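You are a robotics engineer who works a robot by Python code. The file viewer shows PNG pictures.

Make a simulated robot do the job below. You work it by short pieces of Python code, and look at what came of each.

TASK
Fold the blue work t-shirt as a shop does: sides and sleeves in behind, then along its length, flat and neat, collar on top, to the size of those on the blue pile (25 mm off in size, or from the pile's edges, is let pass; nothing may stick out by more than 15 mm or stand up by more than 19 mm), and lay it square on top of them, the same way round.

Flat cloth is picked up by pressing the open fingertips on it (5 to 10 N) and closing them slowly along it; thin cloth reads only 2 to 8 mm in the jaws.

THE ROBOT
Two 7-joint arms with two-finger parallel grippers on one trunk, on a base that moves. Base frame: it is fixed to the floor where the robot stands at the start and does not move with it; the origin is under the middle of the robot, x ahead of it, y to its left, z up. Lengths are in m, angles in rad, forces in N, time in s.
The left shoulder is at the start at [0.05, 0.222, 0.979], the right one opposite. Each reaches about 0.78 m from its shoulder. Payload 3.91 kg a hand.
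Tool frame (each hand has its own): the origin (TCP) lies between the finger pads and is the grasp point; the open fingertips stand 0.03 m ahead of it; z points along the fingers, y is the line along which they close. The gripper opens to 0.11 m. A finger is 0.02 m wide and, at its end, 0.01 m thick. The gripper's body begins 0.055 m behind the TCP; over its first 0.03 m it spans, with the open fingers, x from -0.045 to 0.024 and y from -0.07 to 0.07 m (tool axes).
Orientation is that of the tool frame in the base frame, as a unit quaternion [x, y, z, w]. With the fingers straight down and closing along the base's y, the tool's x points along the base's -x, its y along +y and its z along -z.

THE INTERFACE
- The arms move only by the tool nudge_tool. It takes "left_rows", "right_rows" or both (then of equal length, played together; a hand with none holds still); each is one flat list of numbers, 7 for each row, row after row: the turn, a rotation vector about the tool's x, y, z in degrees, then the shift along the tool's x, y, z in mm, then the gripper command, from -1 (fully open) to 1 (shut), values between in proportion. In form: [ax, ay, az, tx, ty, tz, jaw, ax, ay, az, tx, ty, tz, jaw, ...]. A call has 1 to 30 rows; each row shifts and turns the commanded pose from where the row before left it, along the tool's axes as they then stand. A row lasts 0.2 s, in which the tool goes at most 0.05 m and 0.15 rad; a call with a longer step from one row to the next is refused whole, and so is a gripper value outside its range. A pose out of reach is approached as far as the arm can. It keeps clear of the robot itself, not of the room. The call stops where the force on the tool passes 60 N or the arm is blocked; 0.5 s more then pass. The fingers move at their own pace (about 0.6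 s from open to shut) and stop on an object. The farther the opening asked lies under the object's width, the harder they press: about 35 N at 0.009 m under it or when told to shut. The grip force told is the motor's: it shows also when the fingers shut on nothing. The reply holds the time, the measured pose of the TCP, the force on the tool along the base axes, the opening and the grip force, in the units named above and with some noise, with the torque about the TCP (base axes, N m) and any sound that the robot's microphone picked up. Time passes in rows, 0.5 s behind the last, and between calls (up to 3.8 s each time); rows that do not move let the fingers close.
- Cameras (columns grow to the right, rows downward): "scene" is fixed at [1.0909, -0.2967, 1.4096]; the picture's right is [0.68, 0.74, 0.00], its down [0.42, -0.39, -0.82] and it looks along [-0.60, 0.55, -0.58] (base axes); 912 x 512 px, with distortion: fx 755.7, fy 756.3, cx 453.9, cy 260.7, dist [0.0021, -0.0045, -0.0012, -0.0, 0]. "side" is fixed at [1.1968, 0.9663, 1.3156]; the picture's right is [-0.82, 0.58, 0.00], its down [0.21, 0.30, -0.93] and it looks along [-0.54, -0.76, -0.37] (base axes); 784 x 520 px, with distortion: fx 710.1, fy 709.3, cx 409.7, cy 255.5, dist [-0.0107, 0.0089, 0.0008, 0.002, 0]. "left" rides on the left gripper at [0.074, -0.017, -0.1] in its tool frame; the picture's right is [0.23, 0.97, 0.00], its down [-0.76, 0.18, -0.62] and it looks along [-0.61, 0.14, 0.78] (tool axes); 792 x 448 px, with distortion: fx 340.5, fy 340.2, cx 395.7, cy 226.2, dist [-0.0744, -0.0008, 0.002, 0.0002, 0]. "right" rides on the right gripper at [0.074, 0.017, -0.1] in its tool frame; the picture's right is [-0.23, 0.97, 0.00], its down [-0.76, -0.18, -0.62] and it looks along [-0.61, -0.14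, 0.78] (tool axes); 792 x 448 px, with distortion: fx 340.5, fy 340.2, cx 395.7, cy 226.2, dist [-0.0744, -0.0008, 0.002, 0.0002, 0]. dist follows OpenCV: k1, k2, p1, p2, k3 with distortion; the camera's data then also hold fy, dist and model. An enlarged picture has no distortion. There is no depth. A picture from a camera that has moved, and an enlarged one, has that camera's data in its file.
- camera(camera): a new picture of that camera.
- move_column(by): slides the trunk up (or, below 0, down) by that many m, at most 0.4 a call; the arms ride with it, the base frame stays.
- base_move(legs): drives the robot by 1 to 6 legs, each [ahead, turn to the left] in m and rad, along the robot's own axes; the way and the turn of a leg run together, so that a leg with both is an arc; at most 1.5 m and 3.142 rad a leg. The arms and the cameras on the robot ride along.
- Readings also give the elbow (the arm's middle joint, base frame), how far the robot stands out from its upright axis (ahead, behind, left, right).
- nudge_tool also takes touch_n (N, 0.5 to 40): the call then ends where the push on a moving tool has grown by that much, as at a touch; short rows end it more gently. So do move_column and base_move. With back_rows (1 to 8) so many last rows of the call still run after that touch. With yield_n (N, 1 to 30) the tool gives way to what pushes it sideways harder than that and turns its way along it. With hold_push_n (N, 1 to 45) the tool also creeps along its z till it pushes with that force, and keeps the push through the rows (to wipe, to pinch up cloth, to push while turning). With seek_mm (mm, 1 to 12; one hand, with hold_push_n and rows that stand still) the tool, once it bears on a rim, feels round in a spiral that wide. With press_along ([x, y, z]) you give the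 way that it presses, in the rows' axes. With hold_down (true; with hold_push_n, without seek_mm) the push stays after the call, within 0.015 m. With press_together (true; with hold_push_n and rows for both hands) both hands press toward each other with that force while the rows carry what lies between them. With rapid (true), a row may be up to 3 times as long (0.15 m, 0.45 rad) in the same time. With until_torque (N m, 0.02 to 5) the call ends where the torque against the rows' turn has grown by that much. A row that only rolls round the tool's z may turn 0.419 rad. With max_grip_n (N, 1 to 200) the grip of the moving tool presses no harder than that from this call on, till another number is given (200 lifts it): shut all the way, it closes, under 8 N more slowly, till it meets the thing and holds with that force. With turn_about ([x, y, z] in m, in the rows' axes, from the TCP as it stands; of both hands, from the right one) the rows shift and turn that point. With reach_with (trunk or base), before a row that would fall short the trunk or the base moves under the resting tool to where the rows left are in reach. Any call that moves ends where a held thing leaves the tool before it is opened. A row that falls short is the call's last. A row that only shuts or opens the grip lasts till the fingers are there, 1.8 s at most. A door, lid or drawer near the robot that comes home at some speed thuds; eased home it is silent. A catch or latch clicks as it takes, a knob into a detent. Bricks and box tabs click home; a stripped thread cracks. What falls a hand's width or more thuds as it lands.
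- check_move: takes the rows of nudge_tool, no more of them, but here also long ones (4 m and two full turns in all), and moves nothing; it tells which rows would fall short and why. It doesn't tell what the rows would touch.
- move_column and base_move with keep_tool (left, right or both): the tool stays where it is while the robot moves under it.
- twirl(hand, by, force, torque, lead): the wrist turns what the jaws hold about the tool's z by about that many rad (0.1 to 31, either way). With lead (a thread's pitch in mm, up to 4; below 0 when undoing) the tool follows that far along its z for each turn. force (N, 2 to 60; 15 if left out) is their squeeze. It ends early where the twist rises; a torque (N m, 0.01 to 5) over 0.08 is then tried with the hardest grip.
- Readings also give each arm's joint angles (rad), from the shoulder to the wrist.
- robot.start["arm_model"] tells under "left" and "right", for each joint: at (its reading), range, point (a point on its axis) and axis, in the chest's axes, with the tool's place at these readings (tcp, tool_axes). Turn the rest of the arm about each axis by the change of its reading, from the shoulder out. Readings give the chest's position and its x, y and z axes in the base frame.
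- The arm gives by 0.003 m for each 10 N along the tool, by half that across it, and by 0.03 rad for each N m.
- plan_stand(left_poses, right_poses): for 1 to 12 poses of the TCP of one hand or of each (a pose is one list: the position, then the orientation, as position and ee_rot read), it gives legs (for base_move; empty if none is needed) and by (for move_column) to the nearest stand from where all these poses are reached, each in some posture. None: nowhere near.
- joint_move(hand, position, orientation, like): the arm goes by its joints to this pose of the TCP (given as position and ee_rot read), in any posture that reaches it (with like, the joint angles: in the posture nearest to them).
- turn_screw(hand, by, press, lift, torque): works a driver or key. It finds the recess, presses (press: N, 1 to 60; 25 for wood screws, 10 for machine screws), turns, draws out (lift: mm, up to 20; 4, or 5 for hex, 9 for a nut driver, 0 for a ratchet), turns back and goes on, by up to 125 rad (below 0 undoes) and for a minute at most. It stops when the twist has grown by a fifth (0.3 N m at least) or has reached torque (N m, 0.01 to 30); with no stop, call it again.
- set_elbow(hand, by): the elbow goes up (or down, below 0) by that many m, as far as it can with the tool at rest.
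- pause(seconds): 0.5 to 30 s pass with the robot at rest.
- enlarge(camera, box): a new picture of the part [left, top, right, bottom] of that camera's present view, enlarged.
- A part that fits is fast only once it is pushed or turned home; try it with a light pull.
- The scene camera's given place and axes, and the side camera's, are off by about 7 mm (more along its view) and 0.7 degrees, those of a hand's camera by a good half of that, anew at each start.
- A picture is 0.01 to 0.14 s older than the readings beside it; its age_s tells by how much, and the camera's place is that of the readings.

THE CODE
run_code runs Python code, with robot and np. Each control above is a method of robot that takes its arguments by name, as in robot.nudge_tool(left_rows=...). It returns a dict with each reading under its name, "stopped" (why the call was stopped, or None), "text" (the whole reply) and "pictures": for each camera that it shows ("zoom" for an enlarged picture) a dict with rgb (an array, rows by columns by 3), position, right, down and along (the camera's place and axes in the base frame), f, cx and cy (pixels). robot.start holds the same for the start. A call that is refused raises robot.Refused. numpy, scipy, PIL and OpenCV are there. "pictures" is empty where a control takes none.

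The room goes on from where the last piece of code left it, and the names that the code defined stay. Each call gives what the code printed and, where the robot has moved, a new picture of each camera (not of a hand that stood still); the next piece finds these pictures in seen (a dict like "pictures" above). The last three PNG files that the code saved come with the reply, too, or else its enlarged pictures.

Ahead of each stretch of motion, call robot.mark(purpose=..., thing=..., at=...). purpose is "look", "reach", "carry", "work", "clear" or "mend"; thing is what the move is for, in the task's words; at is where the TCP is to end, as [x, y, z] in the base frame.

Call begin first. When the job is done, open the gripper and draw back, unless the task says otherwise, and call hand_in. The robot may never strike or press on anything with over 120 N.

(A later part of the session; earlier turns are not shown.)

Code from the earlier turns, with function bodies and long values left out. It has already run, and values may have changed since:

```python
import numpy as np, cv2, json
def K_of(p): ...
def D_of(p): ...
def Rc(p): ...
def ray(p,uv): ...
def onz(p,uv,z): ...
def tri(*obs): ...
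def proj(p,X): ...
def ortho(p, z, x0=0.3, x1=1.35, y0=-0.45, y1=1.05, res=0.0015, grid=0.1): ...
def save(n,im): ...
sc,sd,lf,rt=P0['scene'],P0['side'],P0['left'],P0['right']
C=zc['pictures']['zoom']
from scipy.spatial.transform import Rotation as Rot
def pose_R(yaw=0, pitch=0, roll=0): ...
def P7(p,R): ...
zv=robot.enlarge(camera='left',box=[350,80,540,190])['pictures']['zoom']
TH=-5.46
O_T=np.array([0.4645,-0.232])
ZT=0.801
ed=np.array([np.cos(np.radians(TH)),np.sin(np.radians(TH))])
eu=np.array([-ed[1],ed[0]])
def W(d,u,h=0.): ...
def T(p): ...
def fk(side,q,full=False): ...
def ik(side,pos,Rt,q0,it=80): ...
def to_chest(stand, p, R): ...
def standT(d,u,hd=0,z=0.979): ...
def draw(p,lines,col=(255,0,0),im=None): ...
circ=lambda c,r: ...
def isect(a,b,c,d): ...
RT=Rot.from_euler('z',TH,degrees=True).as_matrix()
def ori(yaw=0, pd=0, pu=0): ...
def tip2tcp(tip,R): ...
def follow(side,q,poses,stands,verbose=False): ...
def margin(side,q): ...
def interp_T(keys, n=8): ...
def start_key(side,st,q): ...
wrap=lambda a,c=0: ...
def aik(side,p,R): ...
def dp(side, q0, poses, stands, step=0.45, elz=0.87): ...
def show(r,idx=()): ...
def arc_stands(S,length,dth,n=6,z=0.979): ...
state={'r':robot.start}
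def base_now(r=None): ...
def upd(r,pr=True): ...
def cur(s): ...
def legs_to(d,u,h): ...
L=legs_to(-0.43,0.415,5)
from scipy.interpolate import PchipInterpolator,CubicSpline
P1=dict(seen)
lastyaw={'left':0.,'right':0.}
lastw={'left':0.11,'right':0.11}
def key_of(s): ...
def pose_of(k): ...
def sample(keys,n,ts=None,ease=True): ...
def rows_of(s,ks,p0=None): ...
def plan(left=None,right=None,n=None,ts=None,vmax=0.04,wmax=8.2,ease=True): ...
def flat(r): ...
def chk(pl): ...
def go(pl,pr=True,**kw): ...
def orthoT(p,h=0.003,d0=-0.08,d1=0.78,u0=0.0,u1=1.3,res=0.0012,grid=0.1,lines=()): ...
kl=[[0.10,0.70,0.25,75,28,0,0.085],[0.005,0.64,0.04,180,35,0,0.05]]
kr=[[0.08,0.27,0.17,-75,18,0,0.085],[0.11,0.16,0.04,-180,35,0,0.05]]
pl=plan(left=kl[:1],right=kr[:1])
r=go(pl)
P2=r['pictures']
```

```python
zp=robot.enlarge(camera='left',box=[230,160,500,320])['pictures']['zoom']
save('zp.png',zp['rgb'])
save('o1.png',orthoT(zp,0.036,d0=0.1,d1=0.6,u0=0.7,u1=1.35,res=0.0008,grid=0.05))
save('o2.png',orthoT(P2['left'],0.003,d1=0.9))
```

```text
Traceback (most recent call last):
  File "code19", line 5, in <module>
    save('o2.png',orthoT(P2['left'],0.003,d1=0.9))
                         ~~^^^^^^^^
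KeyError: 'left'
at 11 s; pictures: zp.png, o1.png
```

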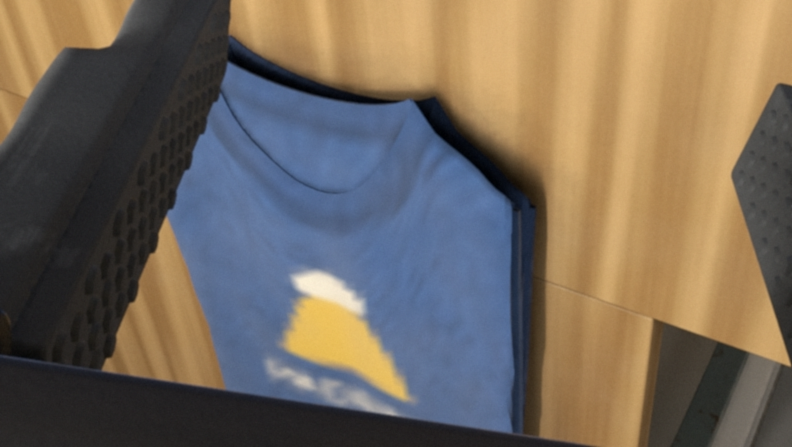

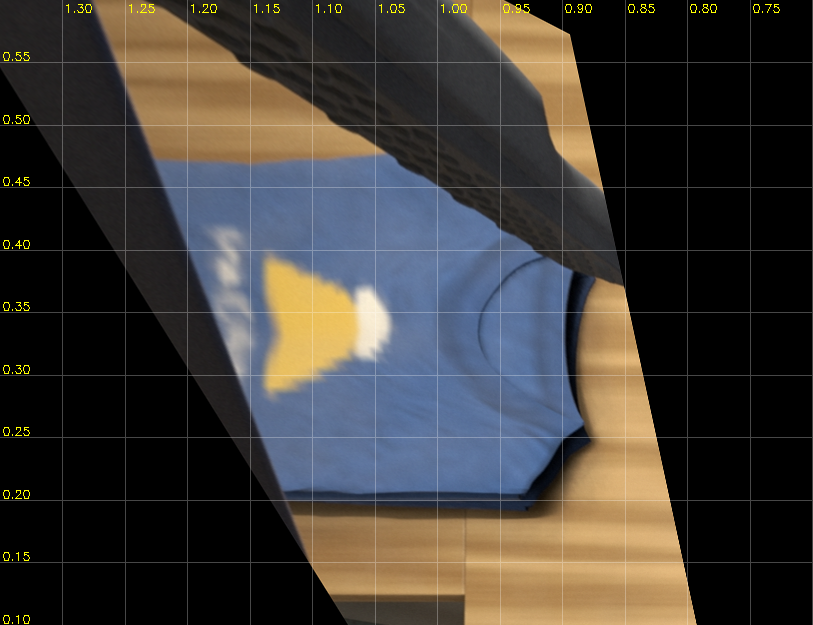

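```python
print(seen.keys(), r['pictures'].keys())
P2={k:robot.camera(camera=k)['pictures'][k] for k in('left','right')}
def tT(*o):
    x,e=tri(*o);return T(x).round(4),e
print('neck',tT((C,(660,346)),(zp,(411,100))))
print('shoulder',tT((C,(589,238)),(zp,(512,203))))
print('lower neck',tT((C,(652,370)),(zp,(436,96))))
print('shirt neck',tT((sc,(786,291)),(P2['left'],(376,141)),(P1['left'],(392,238)),(P1['right'],(727,206))))
print('hem corner',tT((P2['right'],(366,221)),(P1['right'],(183,159)),(rt,(370,174)),(lf,(43,73))))
print('table corner',tT((P1['right'],(59,102)),(rt,(247,109)),(P2['right'],(296,308))))
print('far table',T(onz(P2['right'],(697,211),.801)))
save('o2.png',orthoT(P2['left'],0.003,d1=0.9))
save('o1.png',orthoT(P2['right'],0.003,d1=0.9))
pl=plan(left=[[0.03,0.65,0.11,140,34,0,0.06],[0.008,0.64,0.03,180,35,0,0.05]],right=[[0.10,0.185,0.08,-140,30,0,0.06],[0.108,0.16,0.03,-180,35,0,0.05]],ts=[0,0.6,1]);chk(pl)
```

```text
dict_keys(['scene', 'right', 'left', 'side']) dict_keys([])
neck (array([0.2718, 0.8953, 0.0214]), [0.0001, 0.0001])
shoulder (array([0.2066, 0.9339, 0.0335]), [0.0005, 0.0005])
lower neck (array([0.2686, 0.9036, 0.0019]), [0.0003, 0.0003])
shirt neck (array([0.2659, 0.8182, 0.0056]), [0.0017, 0.0023, 0.0022, 0.0019])
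hem corner (array([0.1028, 0.1178, 0.001 ]), [0.0041, 0.0013, 0.0013, 0.0031])
table corner (array([ 0.0073, -0.003 , -0.001 ]), [0.0023, 0.0034, 0.0057])
far table [0.76323151 0.00414654 0.        ]
check 17 every row is in reach
at 11 s; pictures: scene, side, o2.png, o1.png
```

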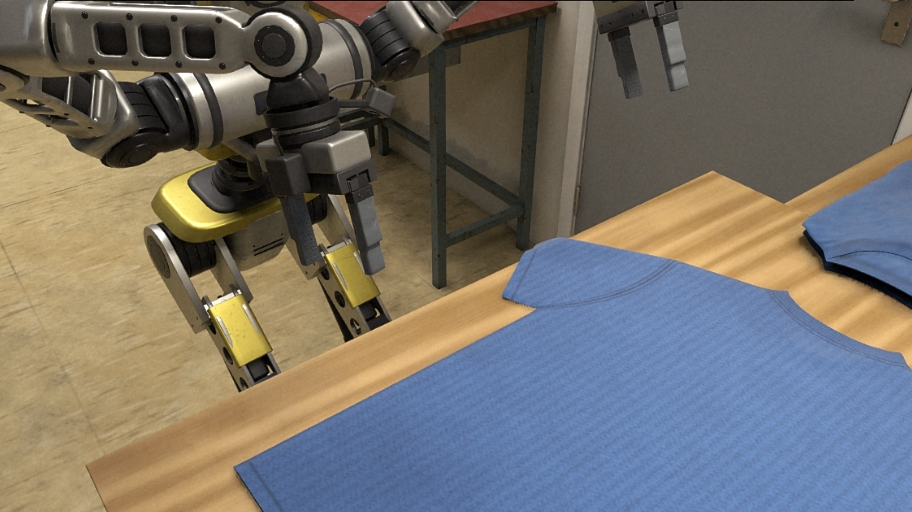

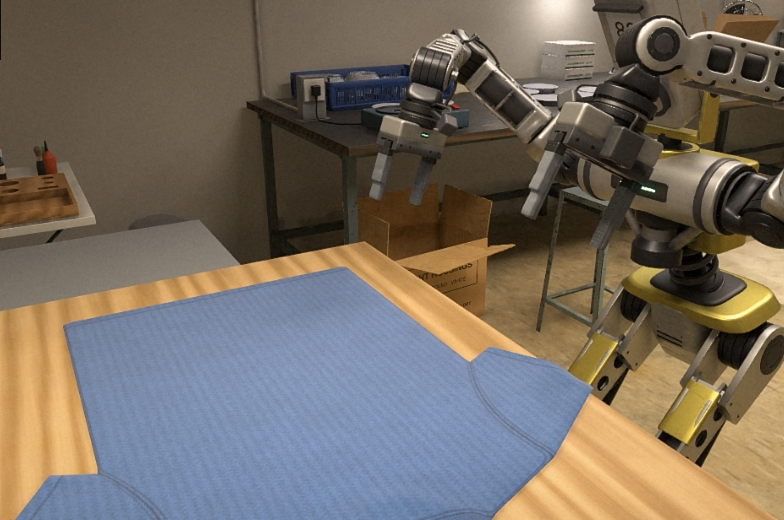

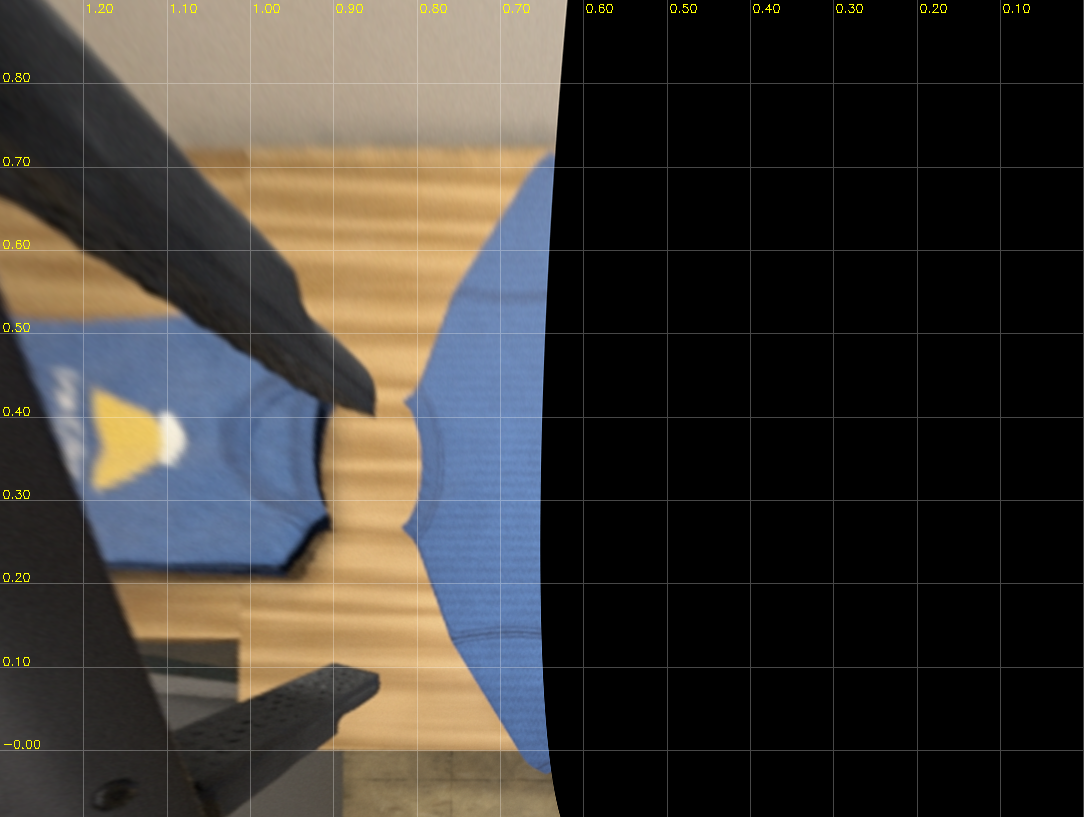

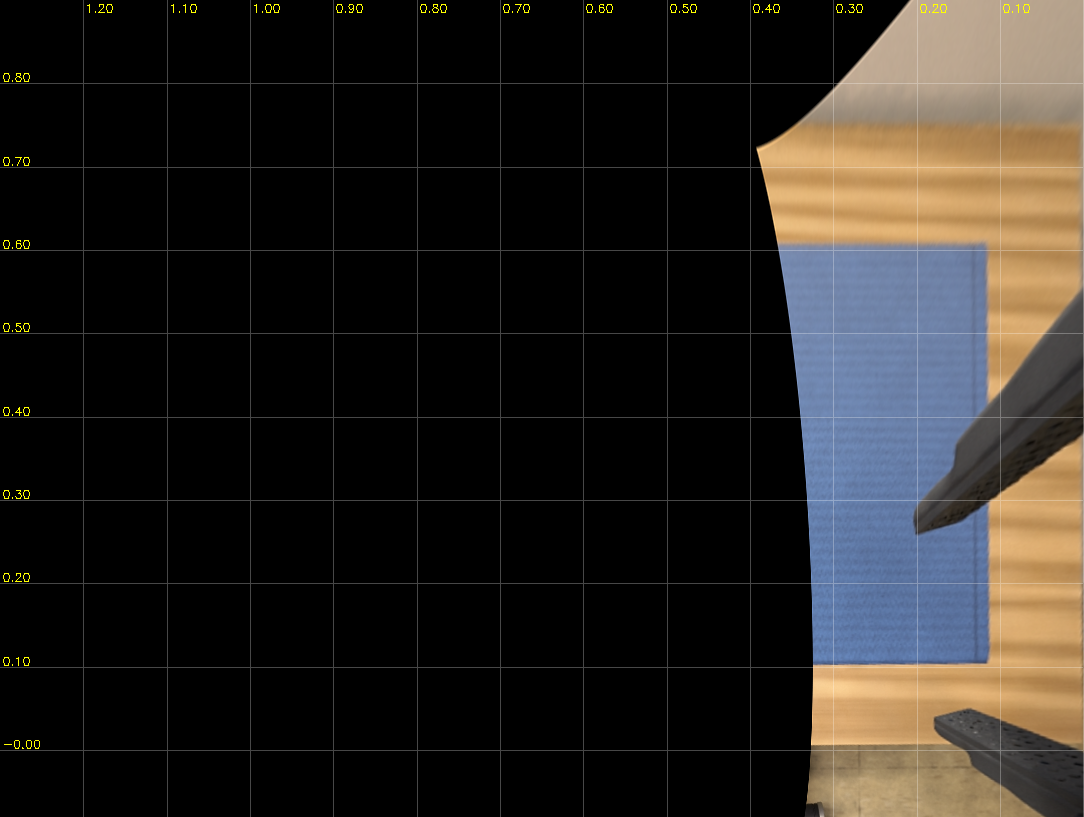

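```python
pl=plan(left=[[0.04,0.65,0.11,140,34,0,0.06],[0.020,0.637,0.025,180,35,0,0.05]],right=[[0.105,0.185,0.08,-140,30,0,0.06],[0.118,0.157,0.025,-180,35,0,0.05]],ts=[0,0.6,1])
r=go(pl)
```

```text
t 14.8 stopped None base [-0.43   0.413  4.715] chest z 0.9792
  left tip [0.0202 0.6371 0.0245] w 0.0512 g 0.0 F [-1.7, 1.3, 0.3] q [2.196, 0.899, -2.182, 2.232, -1.955, 1.056, 1.346]
  right tip [0.1179 0.1569 0.0247] w 0.0512 g 0.1 F [0.0, -0.7, 0.3] q [2.098, 1.105, -2.117, 1.979, -1.92, 1.066, 1.059]
at 15 s; pictures: scene, right, left, side
```

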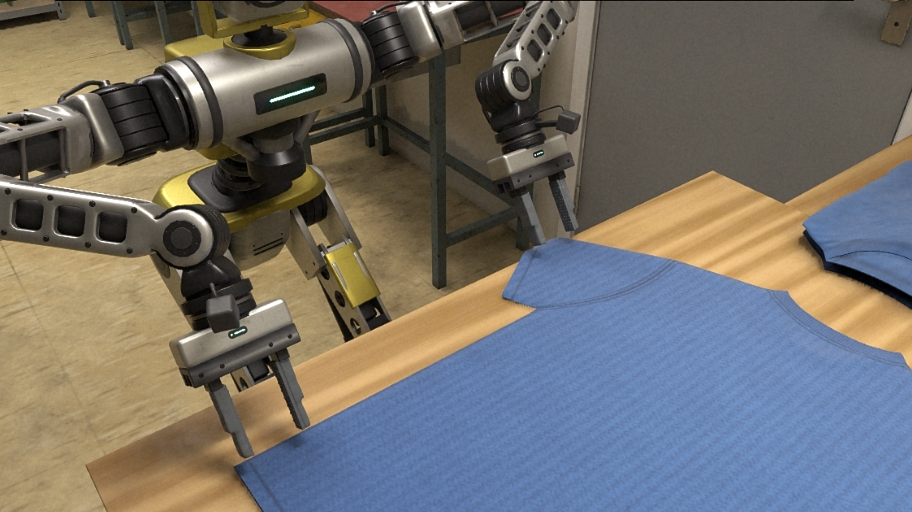

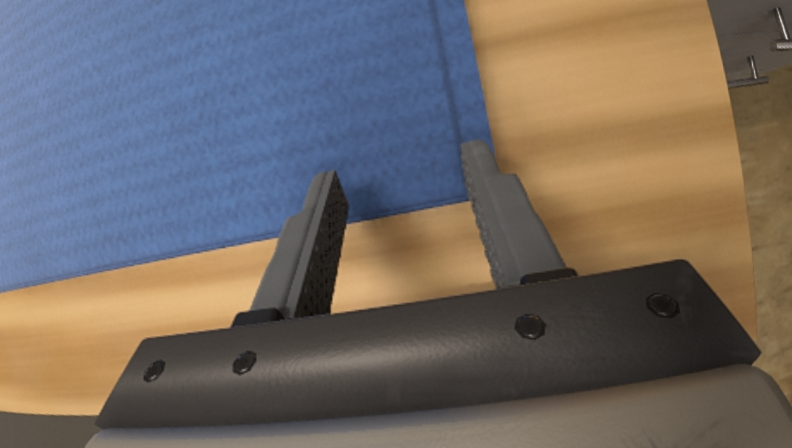

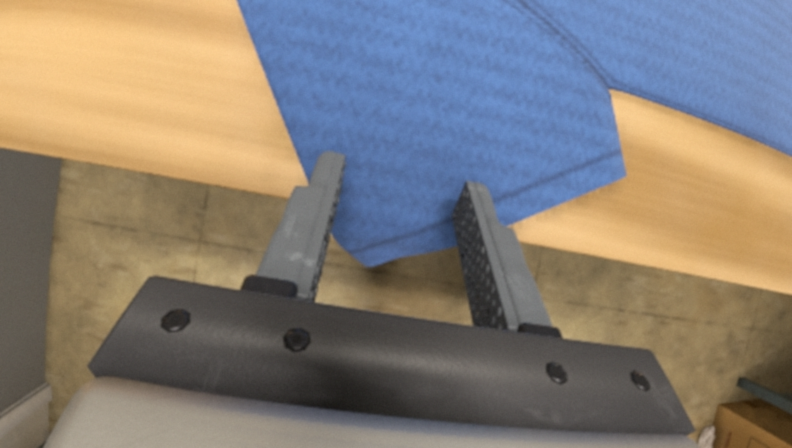

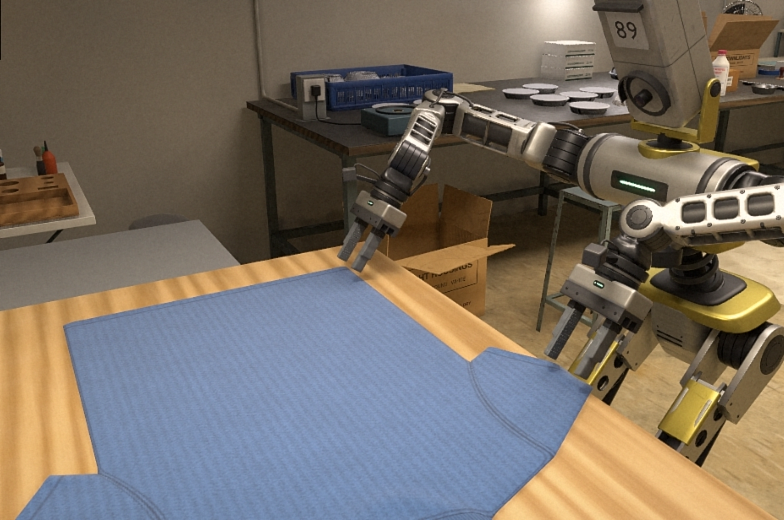

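```python
P3=dict(seen)
box=lambda d0,d1,u0,u1:[(d0,u0),(d1,u0),(d1,u1),(d0,u1),(d0,u0)]
save('o1.png',orthoT(P3['left'],0.003,d0=-0.06,d1=0.14,u0=0.5,u1=0.78,res=0.0004,grid=0.02,lines=[box(.012,.028,.602,.612),box(.012,.028,.662,.672)]))
save('o2.png',orthoT(P3['right'],0.003,d0=0.04,d1=0.24,u0=0.04,u1=0.32,res=0.0004,grid=0.02,lines=[box(.11,.126,.122,.132),box(.11,.126,.182,.192)]))
print(tT((P3['left'],(368,268)),(zv,(584,72))))
print(tT((P3['left'],(626,175)),(zv,(78,197))),tT((P3['left'],(611,89)),(zv,(97,337))))
```

```text
(array([-0.0273,  0.6425,  0.0045]), [0.0018, 0.0018])
(array([0.048 , 0.5154, 0.0149]), [0.0015, 0.0015]) (array([0.0909, 0.5332, 0.0144]), [0.0016, 0.0016])
at 15 s; pictures: o1.png, o2.png
```

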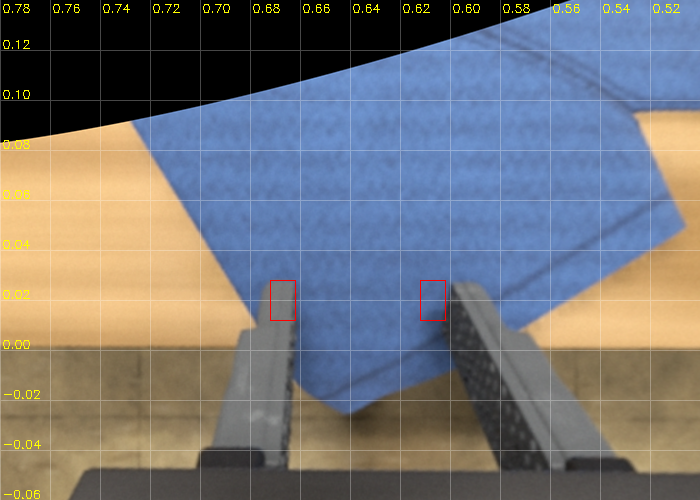

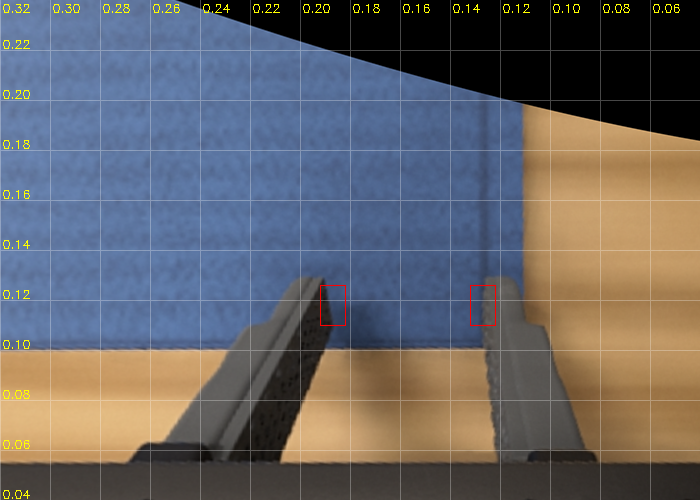

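```python
pl=plan(left=[[0.020,0.637,0.012,180,35,0,0.05]],right=[[0.118,0.153,0.012,-180,35,0,0.05]],n=3)
r=go(pl)
def down_in(s): return [float(v) for v in cur(s)[1].T@np.array([0,0,-1.])]
def still(n,w): return flat([[0,0,0,0,0,0,1-w/0.055]]*n)
r=upd(robot.nudge_tool(left_rows=still(6,0.05),right_rows=still(6,0.05),hold_push_n=7,press_along=down_in('left')));print(r['text'])
```

```text
t 15.8 stopped None base [-0.43   0.413  4.715] chest z 0.9792
  left tip [0.0204 0.6371 0.0132] w 0.0512 g 0.0 F [-1.3, -0.1, 1.2] q [2.119, 0.918, -2.136, 2.231, -1.995, 1.072, 1.346]
  right tip [0.1175 0.1534 0.0119] w 0.0512 g 0.1 F [-0.4, -0.5, 0.1] q [2.072, 1.115, -2.128, 1.983, -1.951, 1.044, 1.07]
t 17.6 stopped None base [-0.43   0.413  4.715] chest z 0.9793
  left tip [0.0203 0.6368 0.0069] w 0.048 g 0.2 F [-0.9, 1.9, 6.7] q [2.098, 0.915, -2.142, 2.236, -2.035, 1.068, 1.368]
  right tip [0.1179 0.1538 0.0067] w 0.0499 g 0.0 F [-1.0, -1.0, 6.6] q [2.053, 1.112, -2.129, 1.986, -1.983, 1.035, 1.098]
time_s: 17.6
left_position: [0.528, 0.4017, 0.8324]
left_ee_rot: [0.952, -0.048, 0.303, 0.015]
left_contact_force: [-0.9, 1.9, 6.7]
left_mean force: [-0.66, 1.12, 3.1]
left_moment: [-0.14, -0.03, -0.12]
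left_gripper_width: 0.048
left_grasp_force: 0.2
left_joint angles: [2.098, 0.915, -2.142, 2.236, -2.035, 1.068, 1.368]
left_elbow: [0.304, 0.665, 1.068]
right_position: [0.5791, -0.0883, 0.8321]
right_ee_rot: [0.951, -0.048, 0.305, 0.016]
right_contact_force: [-1.0, -1.0, 6.6]
right_mean force: [-1.02, -0.66, 4.86]
right_moment: [-0.2, -0.2, 0.16]
right_gripper_width: 0.0499
right_grasp_force: 0.0
right_joint angles: [2.053, 1.112, -2.129, 1.986, -1.983, 1.035, 1.098]
right_elbow: [0.257, -0.265, 1.038]
left joints allow a turn about the tool's z of: [4.538, -1.745]
right joints allow a turn about the tool's z of: [1.92, -4.189]
trunk travel left (down, up): [-0.221, 0.261]
robot x, y, heading: [0.076, 0.2198, -0.013]
stands out: [0.53, 0.29, 0.52, 0.55]
chest position: [0.0756, 0.2189, 0.9793]
chest axes: [[1.0, -0.0097, 0.0011], [0.0097, 1.0, -0.0001], [-0.0011, 0.0001, 1.0]]
at 18 s; pictures: scene, right, left, side
```

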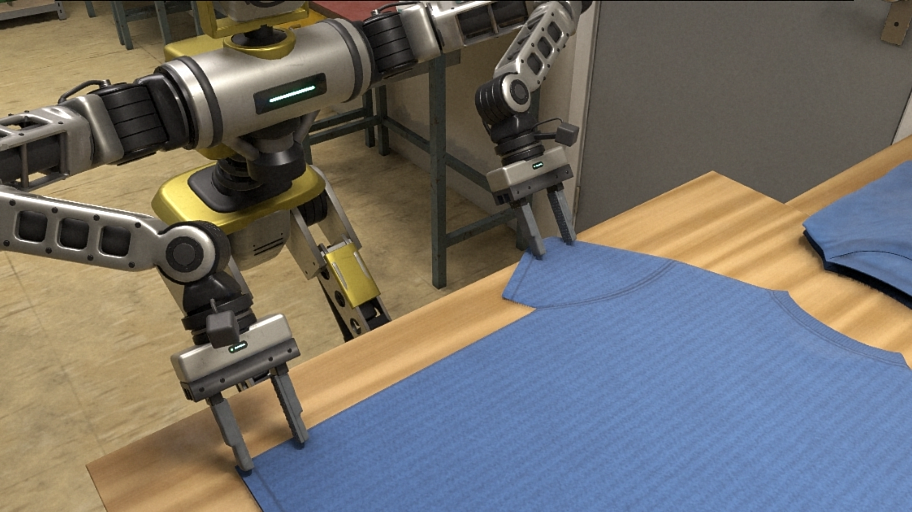

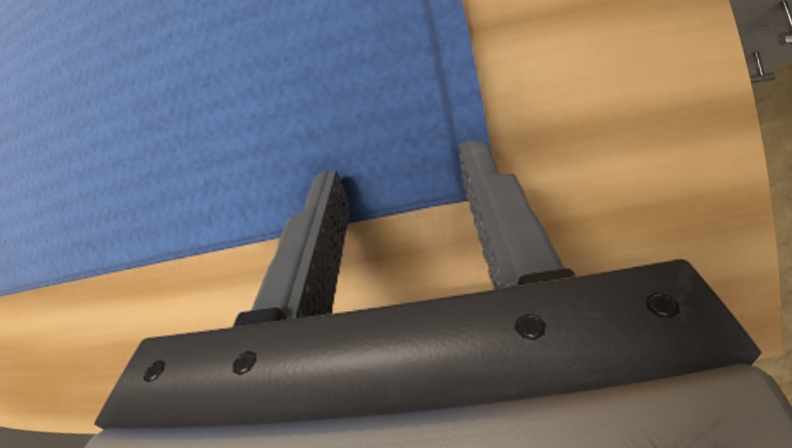

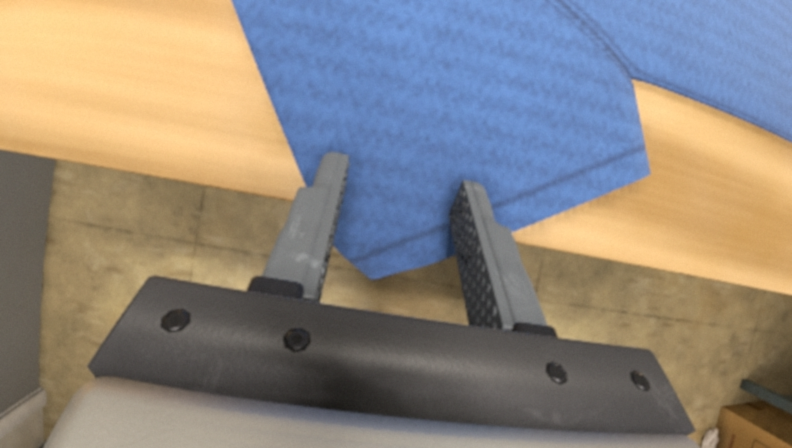

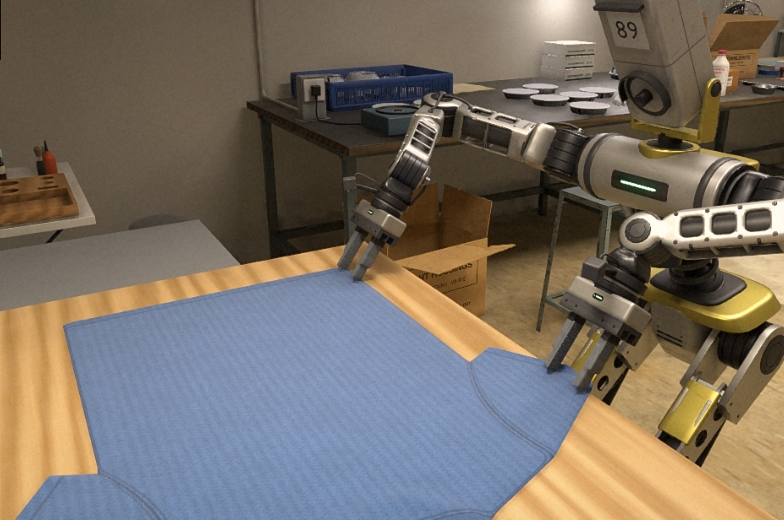

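```python
def close_rows(w0,shift=0.,step=0.005,hold=3):
    ws=list(np.arange(w0-step,0.008,-step))+[0.0];rows=[];prev=w0
    for w in ws:
        rows.append([0,0,0,0,shift*1000*(prev-max(w,0.004))/2,0,1-w/0.055]);prev=max(w,0.004)
    return flat(rows+[[0,0,0,0,0,0,1]]*hold)
print(cur('right')[1][:,1])
robot.mark(purpose='work',thing='pinch near sleeve and hem corner of the blue work t-shirt',at=[float(v) for v in cur('left')[0]])
r=upd(robot.nudge_tool(left_rows=close_rows(0.05),right_rows=close_rows(0.05,-0.9),hold_push_n=7,press_along=down_in('left')))
lastw.update(left=0,right=0)
```

```text
[-0.10105741 -0.99487993  0.00115202]
t 20.3 stopped None base [-0.43   0.413  4.715] chest z 0.9792
  left tip [0.0204 0.6364 0.007 ] w 0.004 g 35.0 F [0.4, -0.4, 5.9] q [2.094, 0.916, -2.136, 2.236, -2.037, 1.072, 1.368]
  right tip [0.1182 0.1729 0.0067] w 0.0031 g 14.7 F [0.3, -3.1, 7.6] q [2.033, 1.058, -2.108, 1.991, -1.993, 1.054, 1.161]
at 20 s; pictures: scene, right, left, side
```

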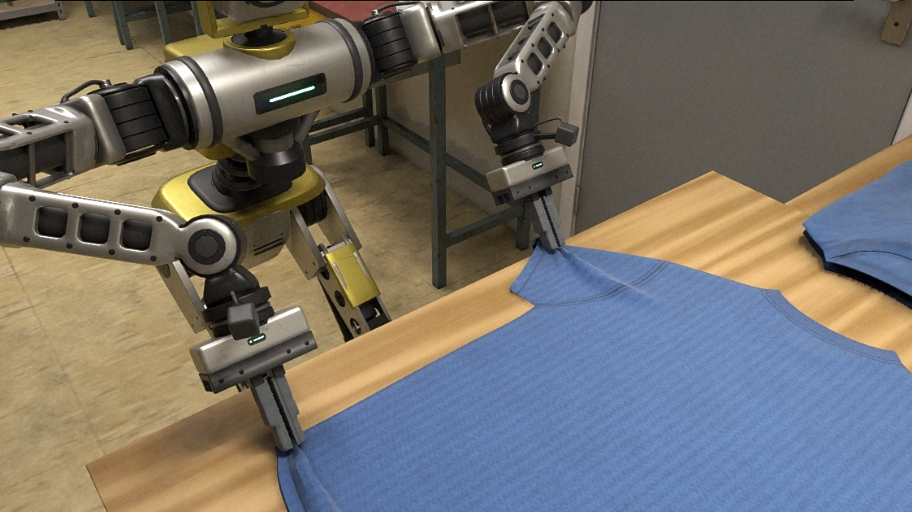

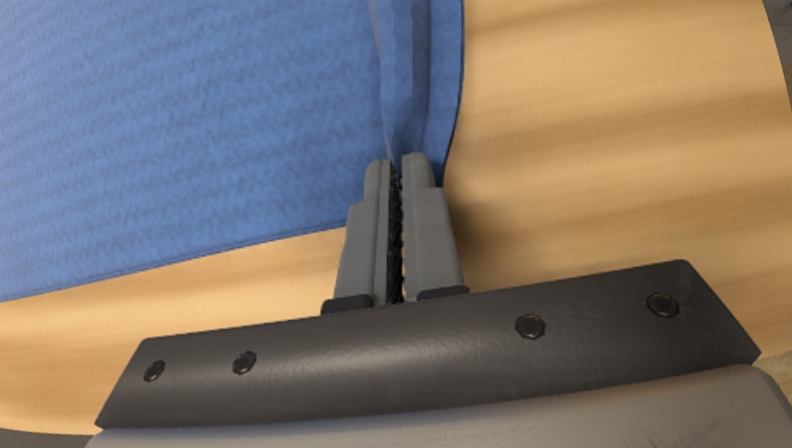

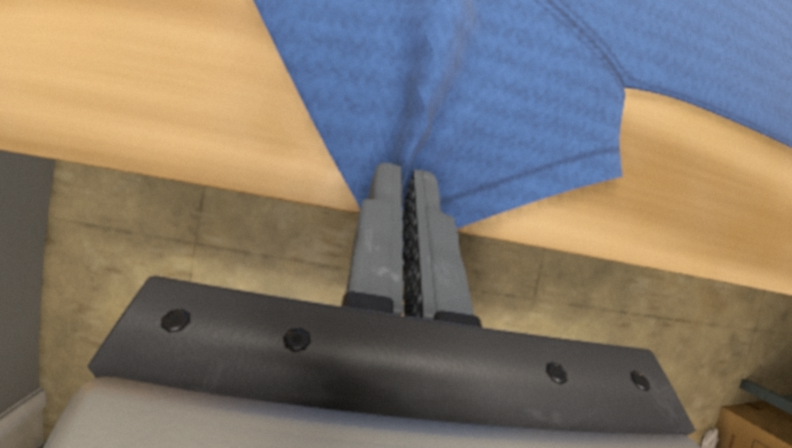

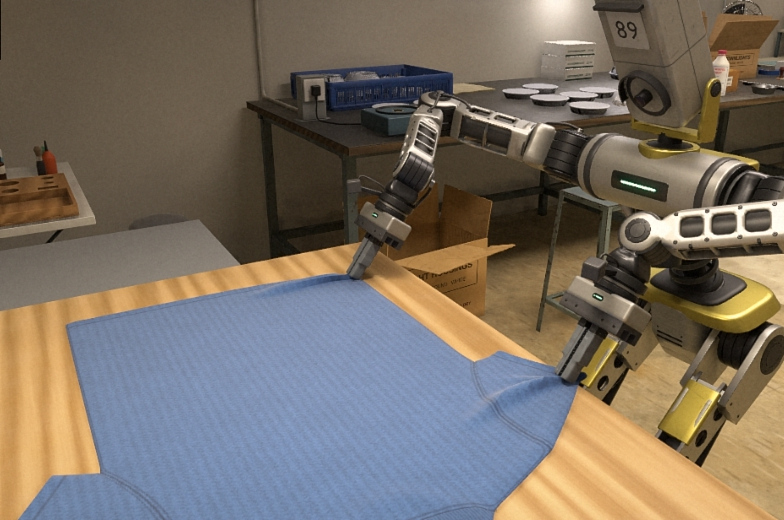

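```python
P4=dict(seen)
OUT=[(0.100,0.118),(0.594,0.118),(0.594,0.536),(0.642,0.514),(0.728,0.656),(0.555,0.763),(0.418,0.82),(0.346,0.80),(0.268,0.82),(0.138,0.763),(-0.035,0.656),(0.052,0.515),(0.098,0.536),(0.100,0.118)]
def both(P,h=0.003,lines=(),n='o1.png',**k):
    k=dict(dict(d0=-0.06,d1=0.76,u0=0.03,u1=0.92,res=0.0013),**k)
    save(n,np.hstack([orthoT(P['scene'],h,lines=lines,**k),orthoT(P['side'],h,lines=lines,**k)]))
both(P4,lines=[OUT])
a=robot.enlarge(camera='side',box=[450,330,620,443])['pictures']['zoom'];save('a.png',a['rgb'])
b=robot.enlarge(camera='scene',box=[210,400,410,512])['pictures']['zoom'];save('b.png',b['rgb'])
```

```text
at 20 s; pictures: o1.png, a.png, b.png
```

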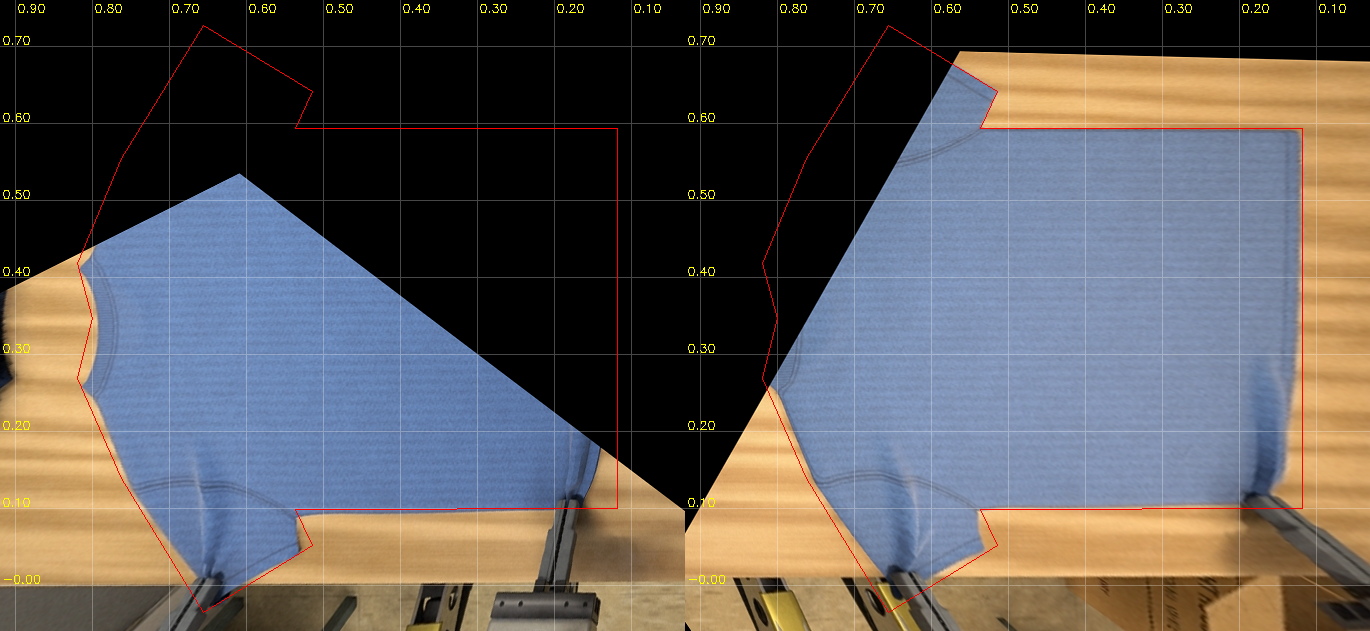

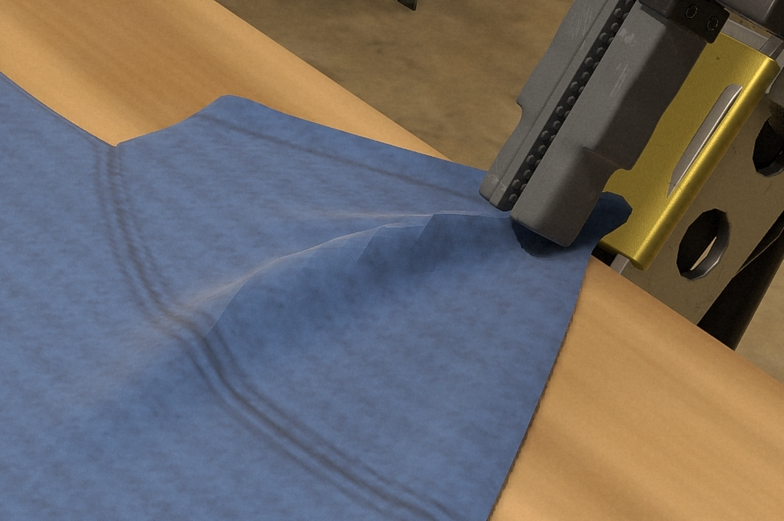

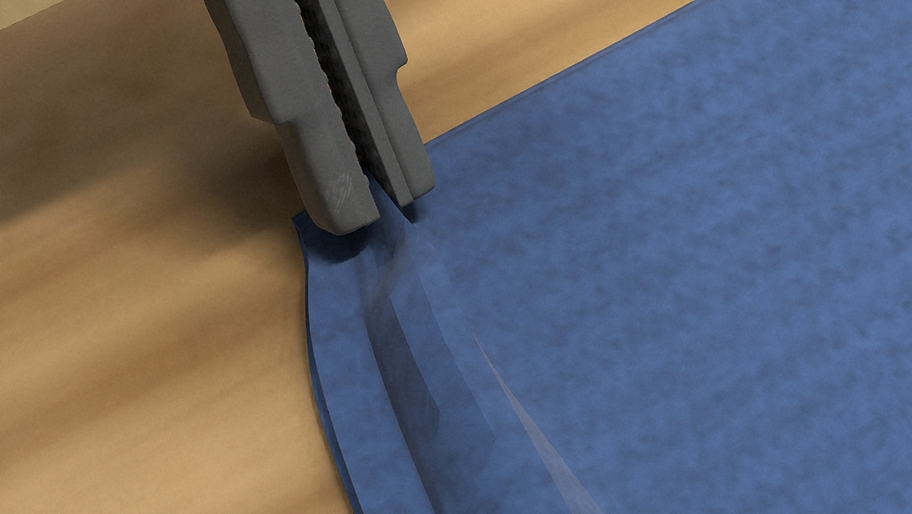

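```python
robot.mark(purpose='work',thing='fold near side and sleeve of the blue work t-shirt in',at=[float(v) for v in W(0.37,0.636,0.04)])
pl=plan(left=[[0.032,0.636,0.045,180,31,0,0],[0.075,0.634,0.112,180,20,0,0],[0.14,0.632,0.163,180,8,0,0]],right=[[0.127,0.172,0.035,-180,29,0,0],[0.16,0.168,0.072,-180,17,0,0],[0.203,0.163,0.09,-180,6,0,0]],n=13)
chk(pl);r=go(pl)
```

```text
check 13 every row is in reach
t 23.4 stopped None base [-0.43   0.413  4.715] chest z 0.9792
  left tip [0.1408 0.6337 0.1583] w 0.004 g 34.2 F [-1.2, 0.6, -0.8] q [2.079, 0.323, -1.901, 0.876, -1.157, 1.641, 0.426]
  right tip [0.2034 0.1652 0.0843] w 0.0031 g 14.6 F [-1.4, 0.1, 0.0] q [1.932, 0.49, -1.936, 0.764, -1.25, 1.583, 0.312]
at 23 s; pictures: scene, right, left, side
```

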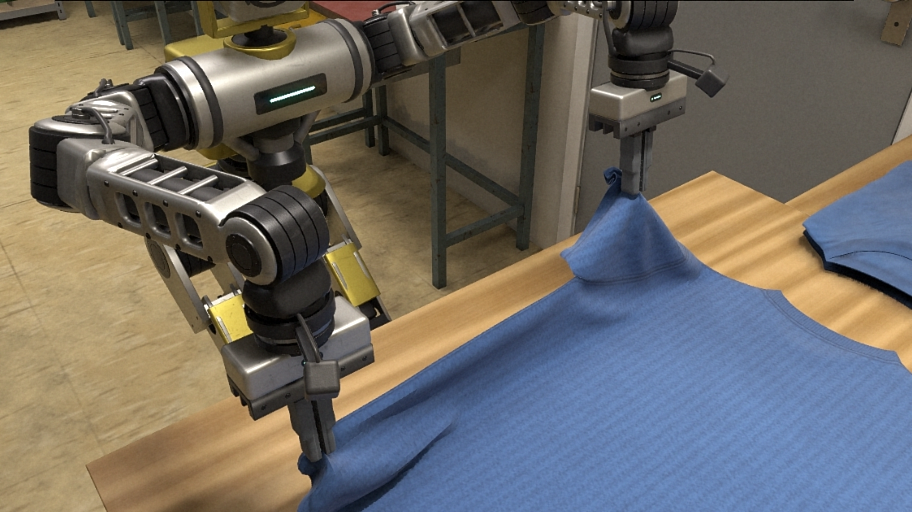

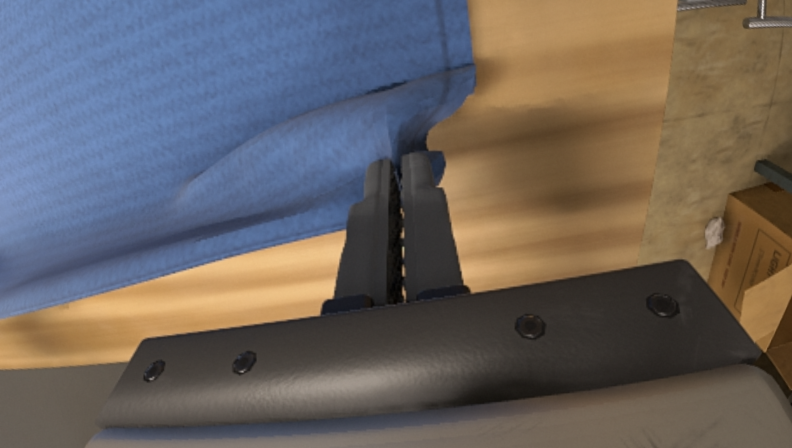

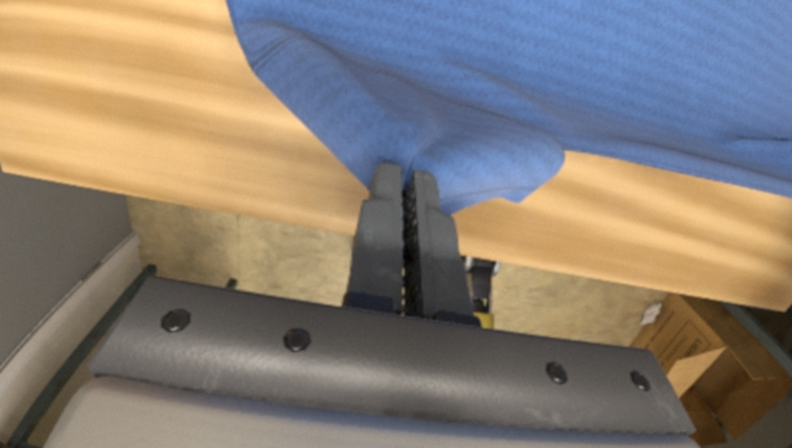

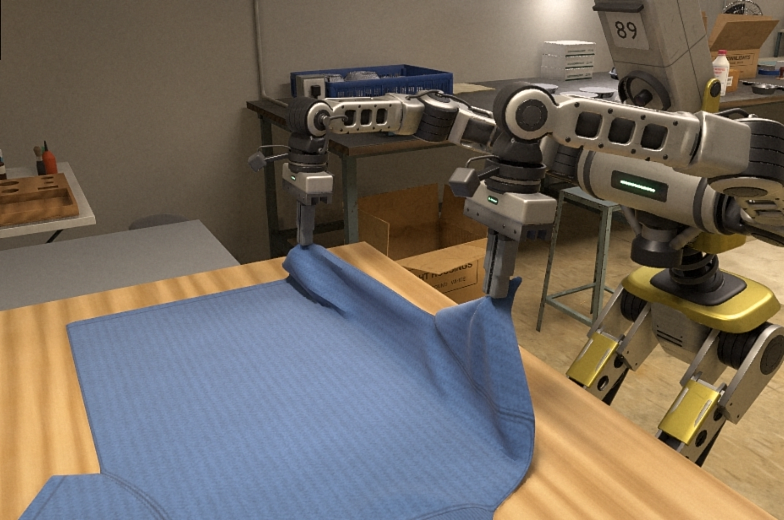

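```python
P5=dict(seen)
a=robot.enlarge(camera='side',box=[250,220,560,426])['pictures']['zoom'];save('a.png',a['rgb'])
b=robot.enlarge(camera='scene',box=[260,340,566,512])['pictures']['zoom'];save('b.png',b['rgb'])
save('o1.png',np.hstack([orthoT(P5['left'],0.003,d0=-0.02,d1=0.4,u0=0.35,u1=0.85,res=0.0008,grid=0.05,lines=[OUT]),orthoT(P5['right'],0.003,d0=-0.02,d1=0.4,u0=0.03,u1=0.53,res=0.0008,grid=0.05,lines=[OUT])]))
print('bulge',tT((P5['right'],(474,66)),(P5['side'],(283,264))))
```

```text
bulge (array([0.2279, 0.1195, 0.0296]), [0.0037, 0.0037])
at 25 s; pictures: a.png, b.png, o1.png
```

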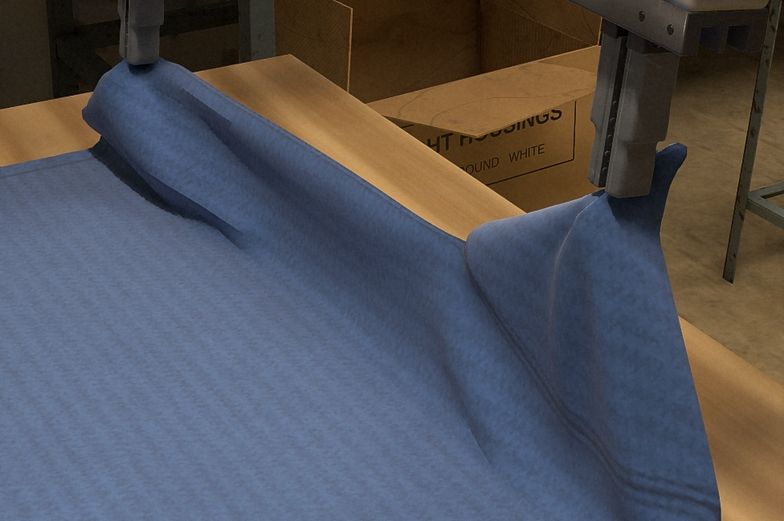

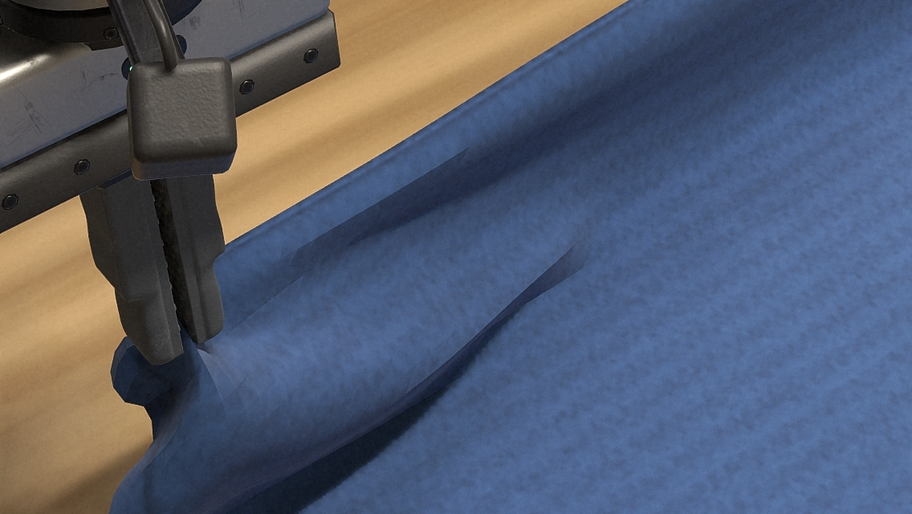

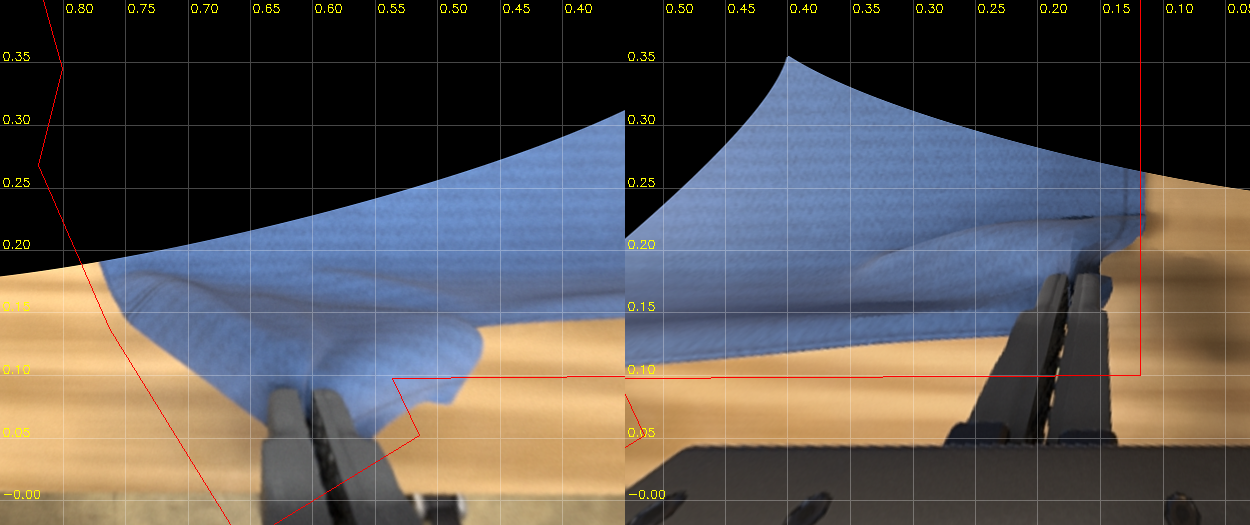

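```python
r=upd(robot.base_move(legs=[[0.135,0]],keep_tool='right'))
if r['stopped'] is None:
    r=upd(robot.base_move(legs=[[0.198,float(np.radians(-18))]],keep_tool='both'))
print(r['text'])
```

```text
t 28.1 stopped None base [-0.294  0.425  4.944] chest z 0.9793
  left tip [0.2757 0.6443 0.1581] w 0.004 g 34.9 F [0.2, 0.2, 0.2] q [2.079, 0.325, -1.901, 0.88, -1.157, 1.639, 0.428]
  right tip [0.2031 0.1636 0.0842] w 0.0031 g 14.8 F [-0.1, 1.3, -0.9] q [2.166, 0.946, -1.981, 1.634, -1.29, 1.566, 0.709]
t 35.2 stopped stopped in leg 1: the robot was blocked (the scanner: something stands in the base's way); the commanded pose is now the measured one base [ -0.126   0.414 -10.583] chest z 0.9789
  left tip [0.2736 0.6454 0.1581] w 0.004 g 35.0 F [0.1, 0.8, 0.3] q [2.519, 1.18, -1.946, 2.021, -1.147, 1.803, 1.016]
  right tip [0.2021 0.1641 0.0845] w 0.0031 g 14.6 F [-0.4, -2.2, -1.8] q [2.239, 0.901, -1.887, 2.1, -1.187, 1.51, 0.948]
time_s: 35.2
left_position: [0.7943, 0.385, 0.9888]
left_ee_rot: [0.997, -0.045, 0.066, 0.006]
left_contact_force: [0.1, 0.8, 0.3]
left_moment: [-0.21, 0.04, -0.01]
left_gripper_width: 0.004
left_grasp_force: 35.0
left_joint angles: [2.519, 1.18, -1.946, 2.021, -1.147, 1.803, 1.016]
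left_elbow: [0.64, 0.628, 1.081]
right_position: [0.6786, -0.0877, 0.9154]
right_ee_rot: [0.998, -0.045, 0.045, 0.001]
right_contact_force: [-0.4, -2.2, -1.8]
right_moment: [0.27, -0.32, 0.14]
right_gripper_width: 0.0031
right_grasp_force: 14.6
right_joint angles: [2.239, 0.901, -1.887, 2.1, -1.187, 1.51, 0.948]
right_elbow: [0.458, -0.292, 1.098]
trunk travel left (down, up): [-0.221, 0.262]
robot x, y, heading: [0.378, 0.1922, -0.28]
stands out: [0.46, 0.29, 0.56, 0.51]
chest position: [0.3778, 0.1928, 0.9789]
chest axes: [[0.9614, -0.275, 0.0], [0.275, 0.9614, 0.0], [0.0, 0.0, 1.0]]
stops so far: 1
stopped in leg 1: the robot was blocked (the scanner: something stands in the base's way); the commanded pose is now the measured one
at 35 s; pictures: scene, left, side
```

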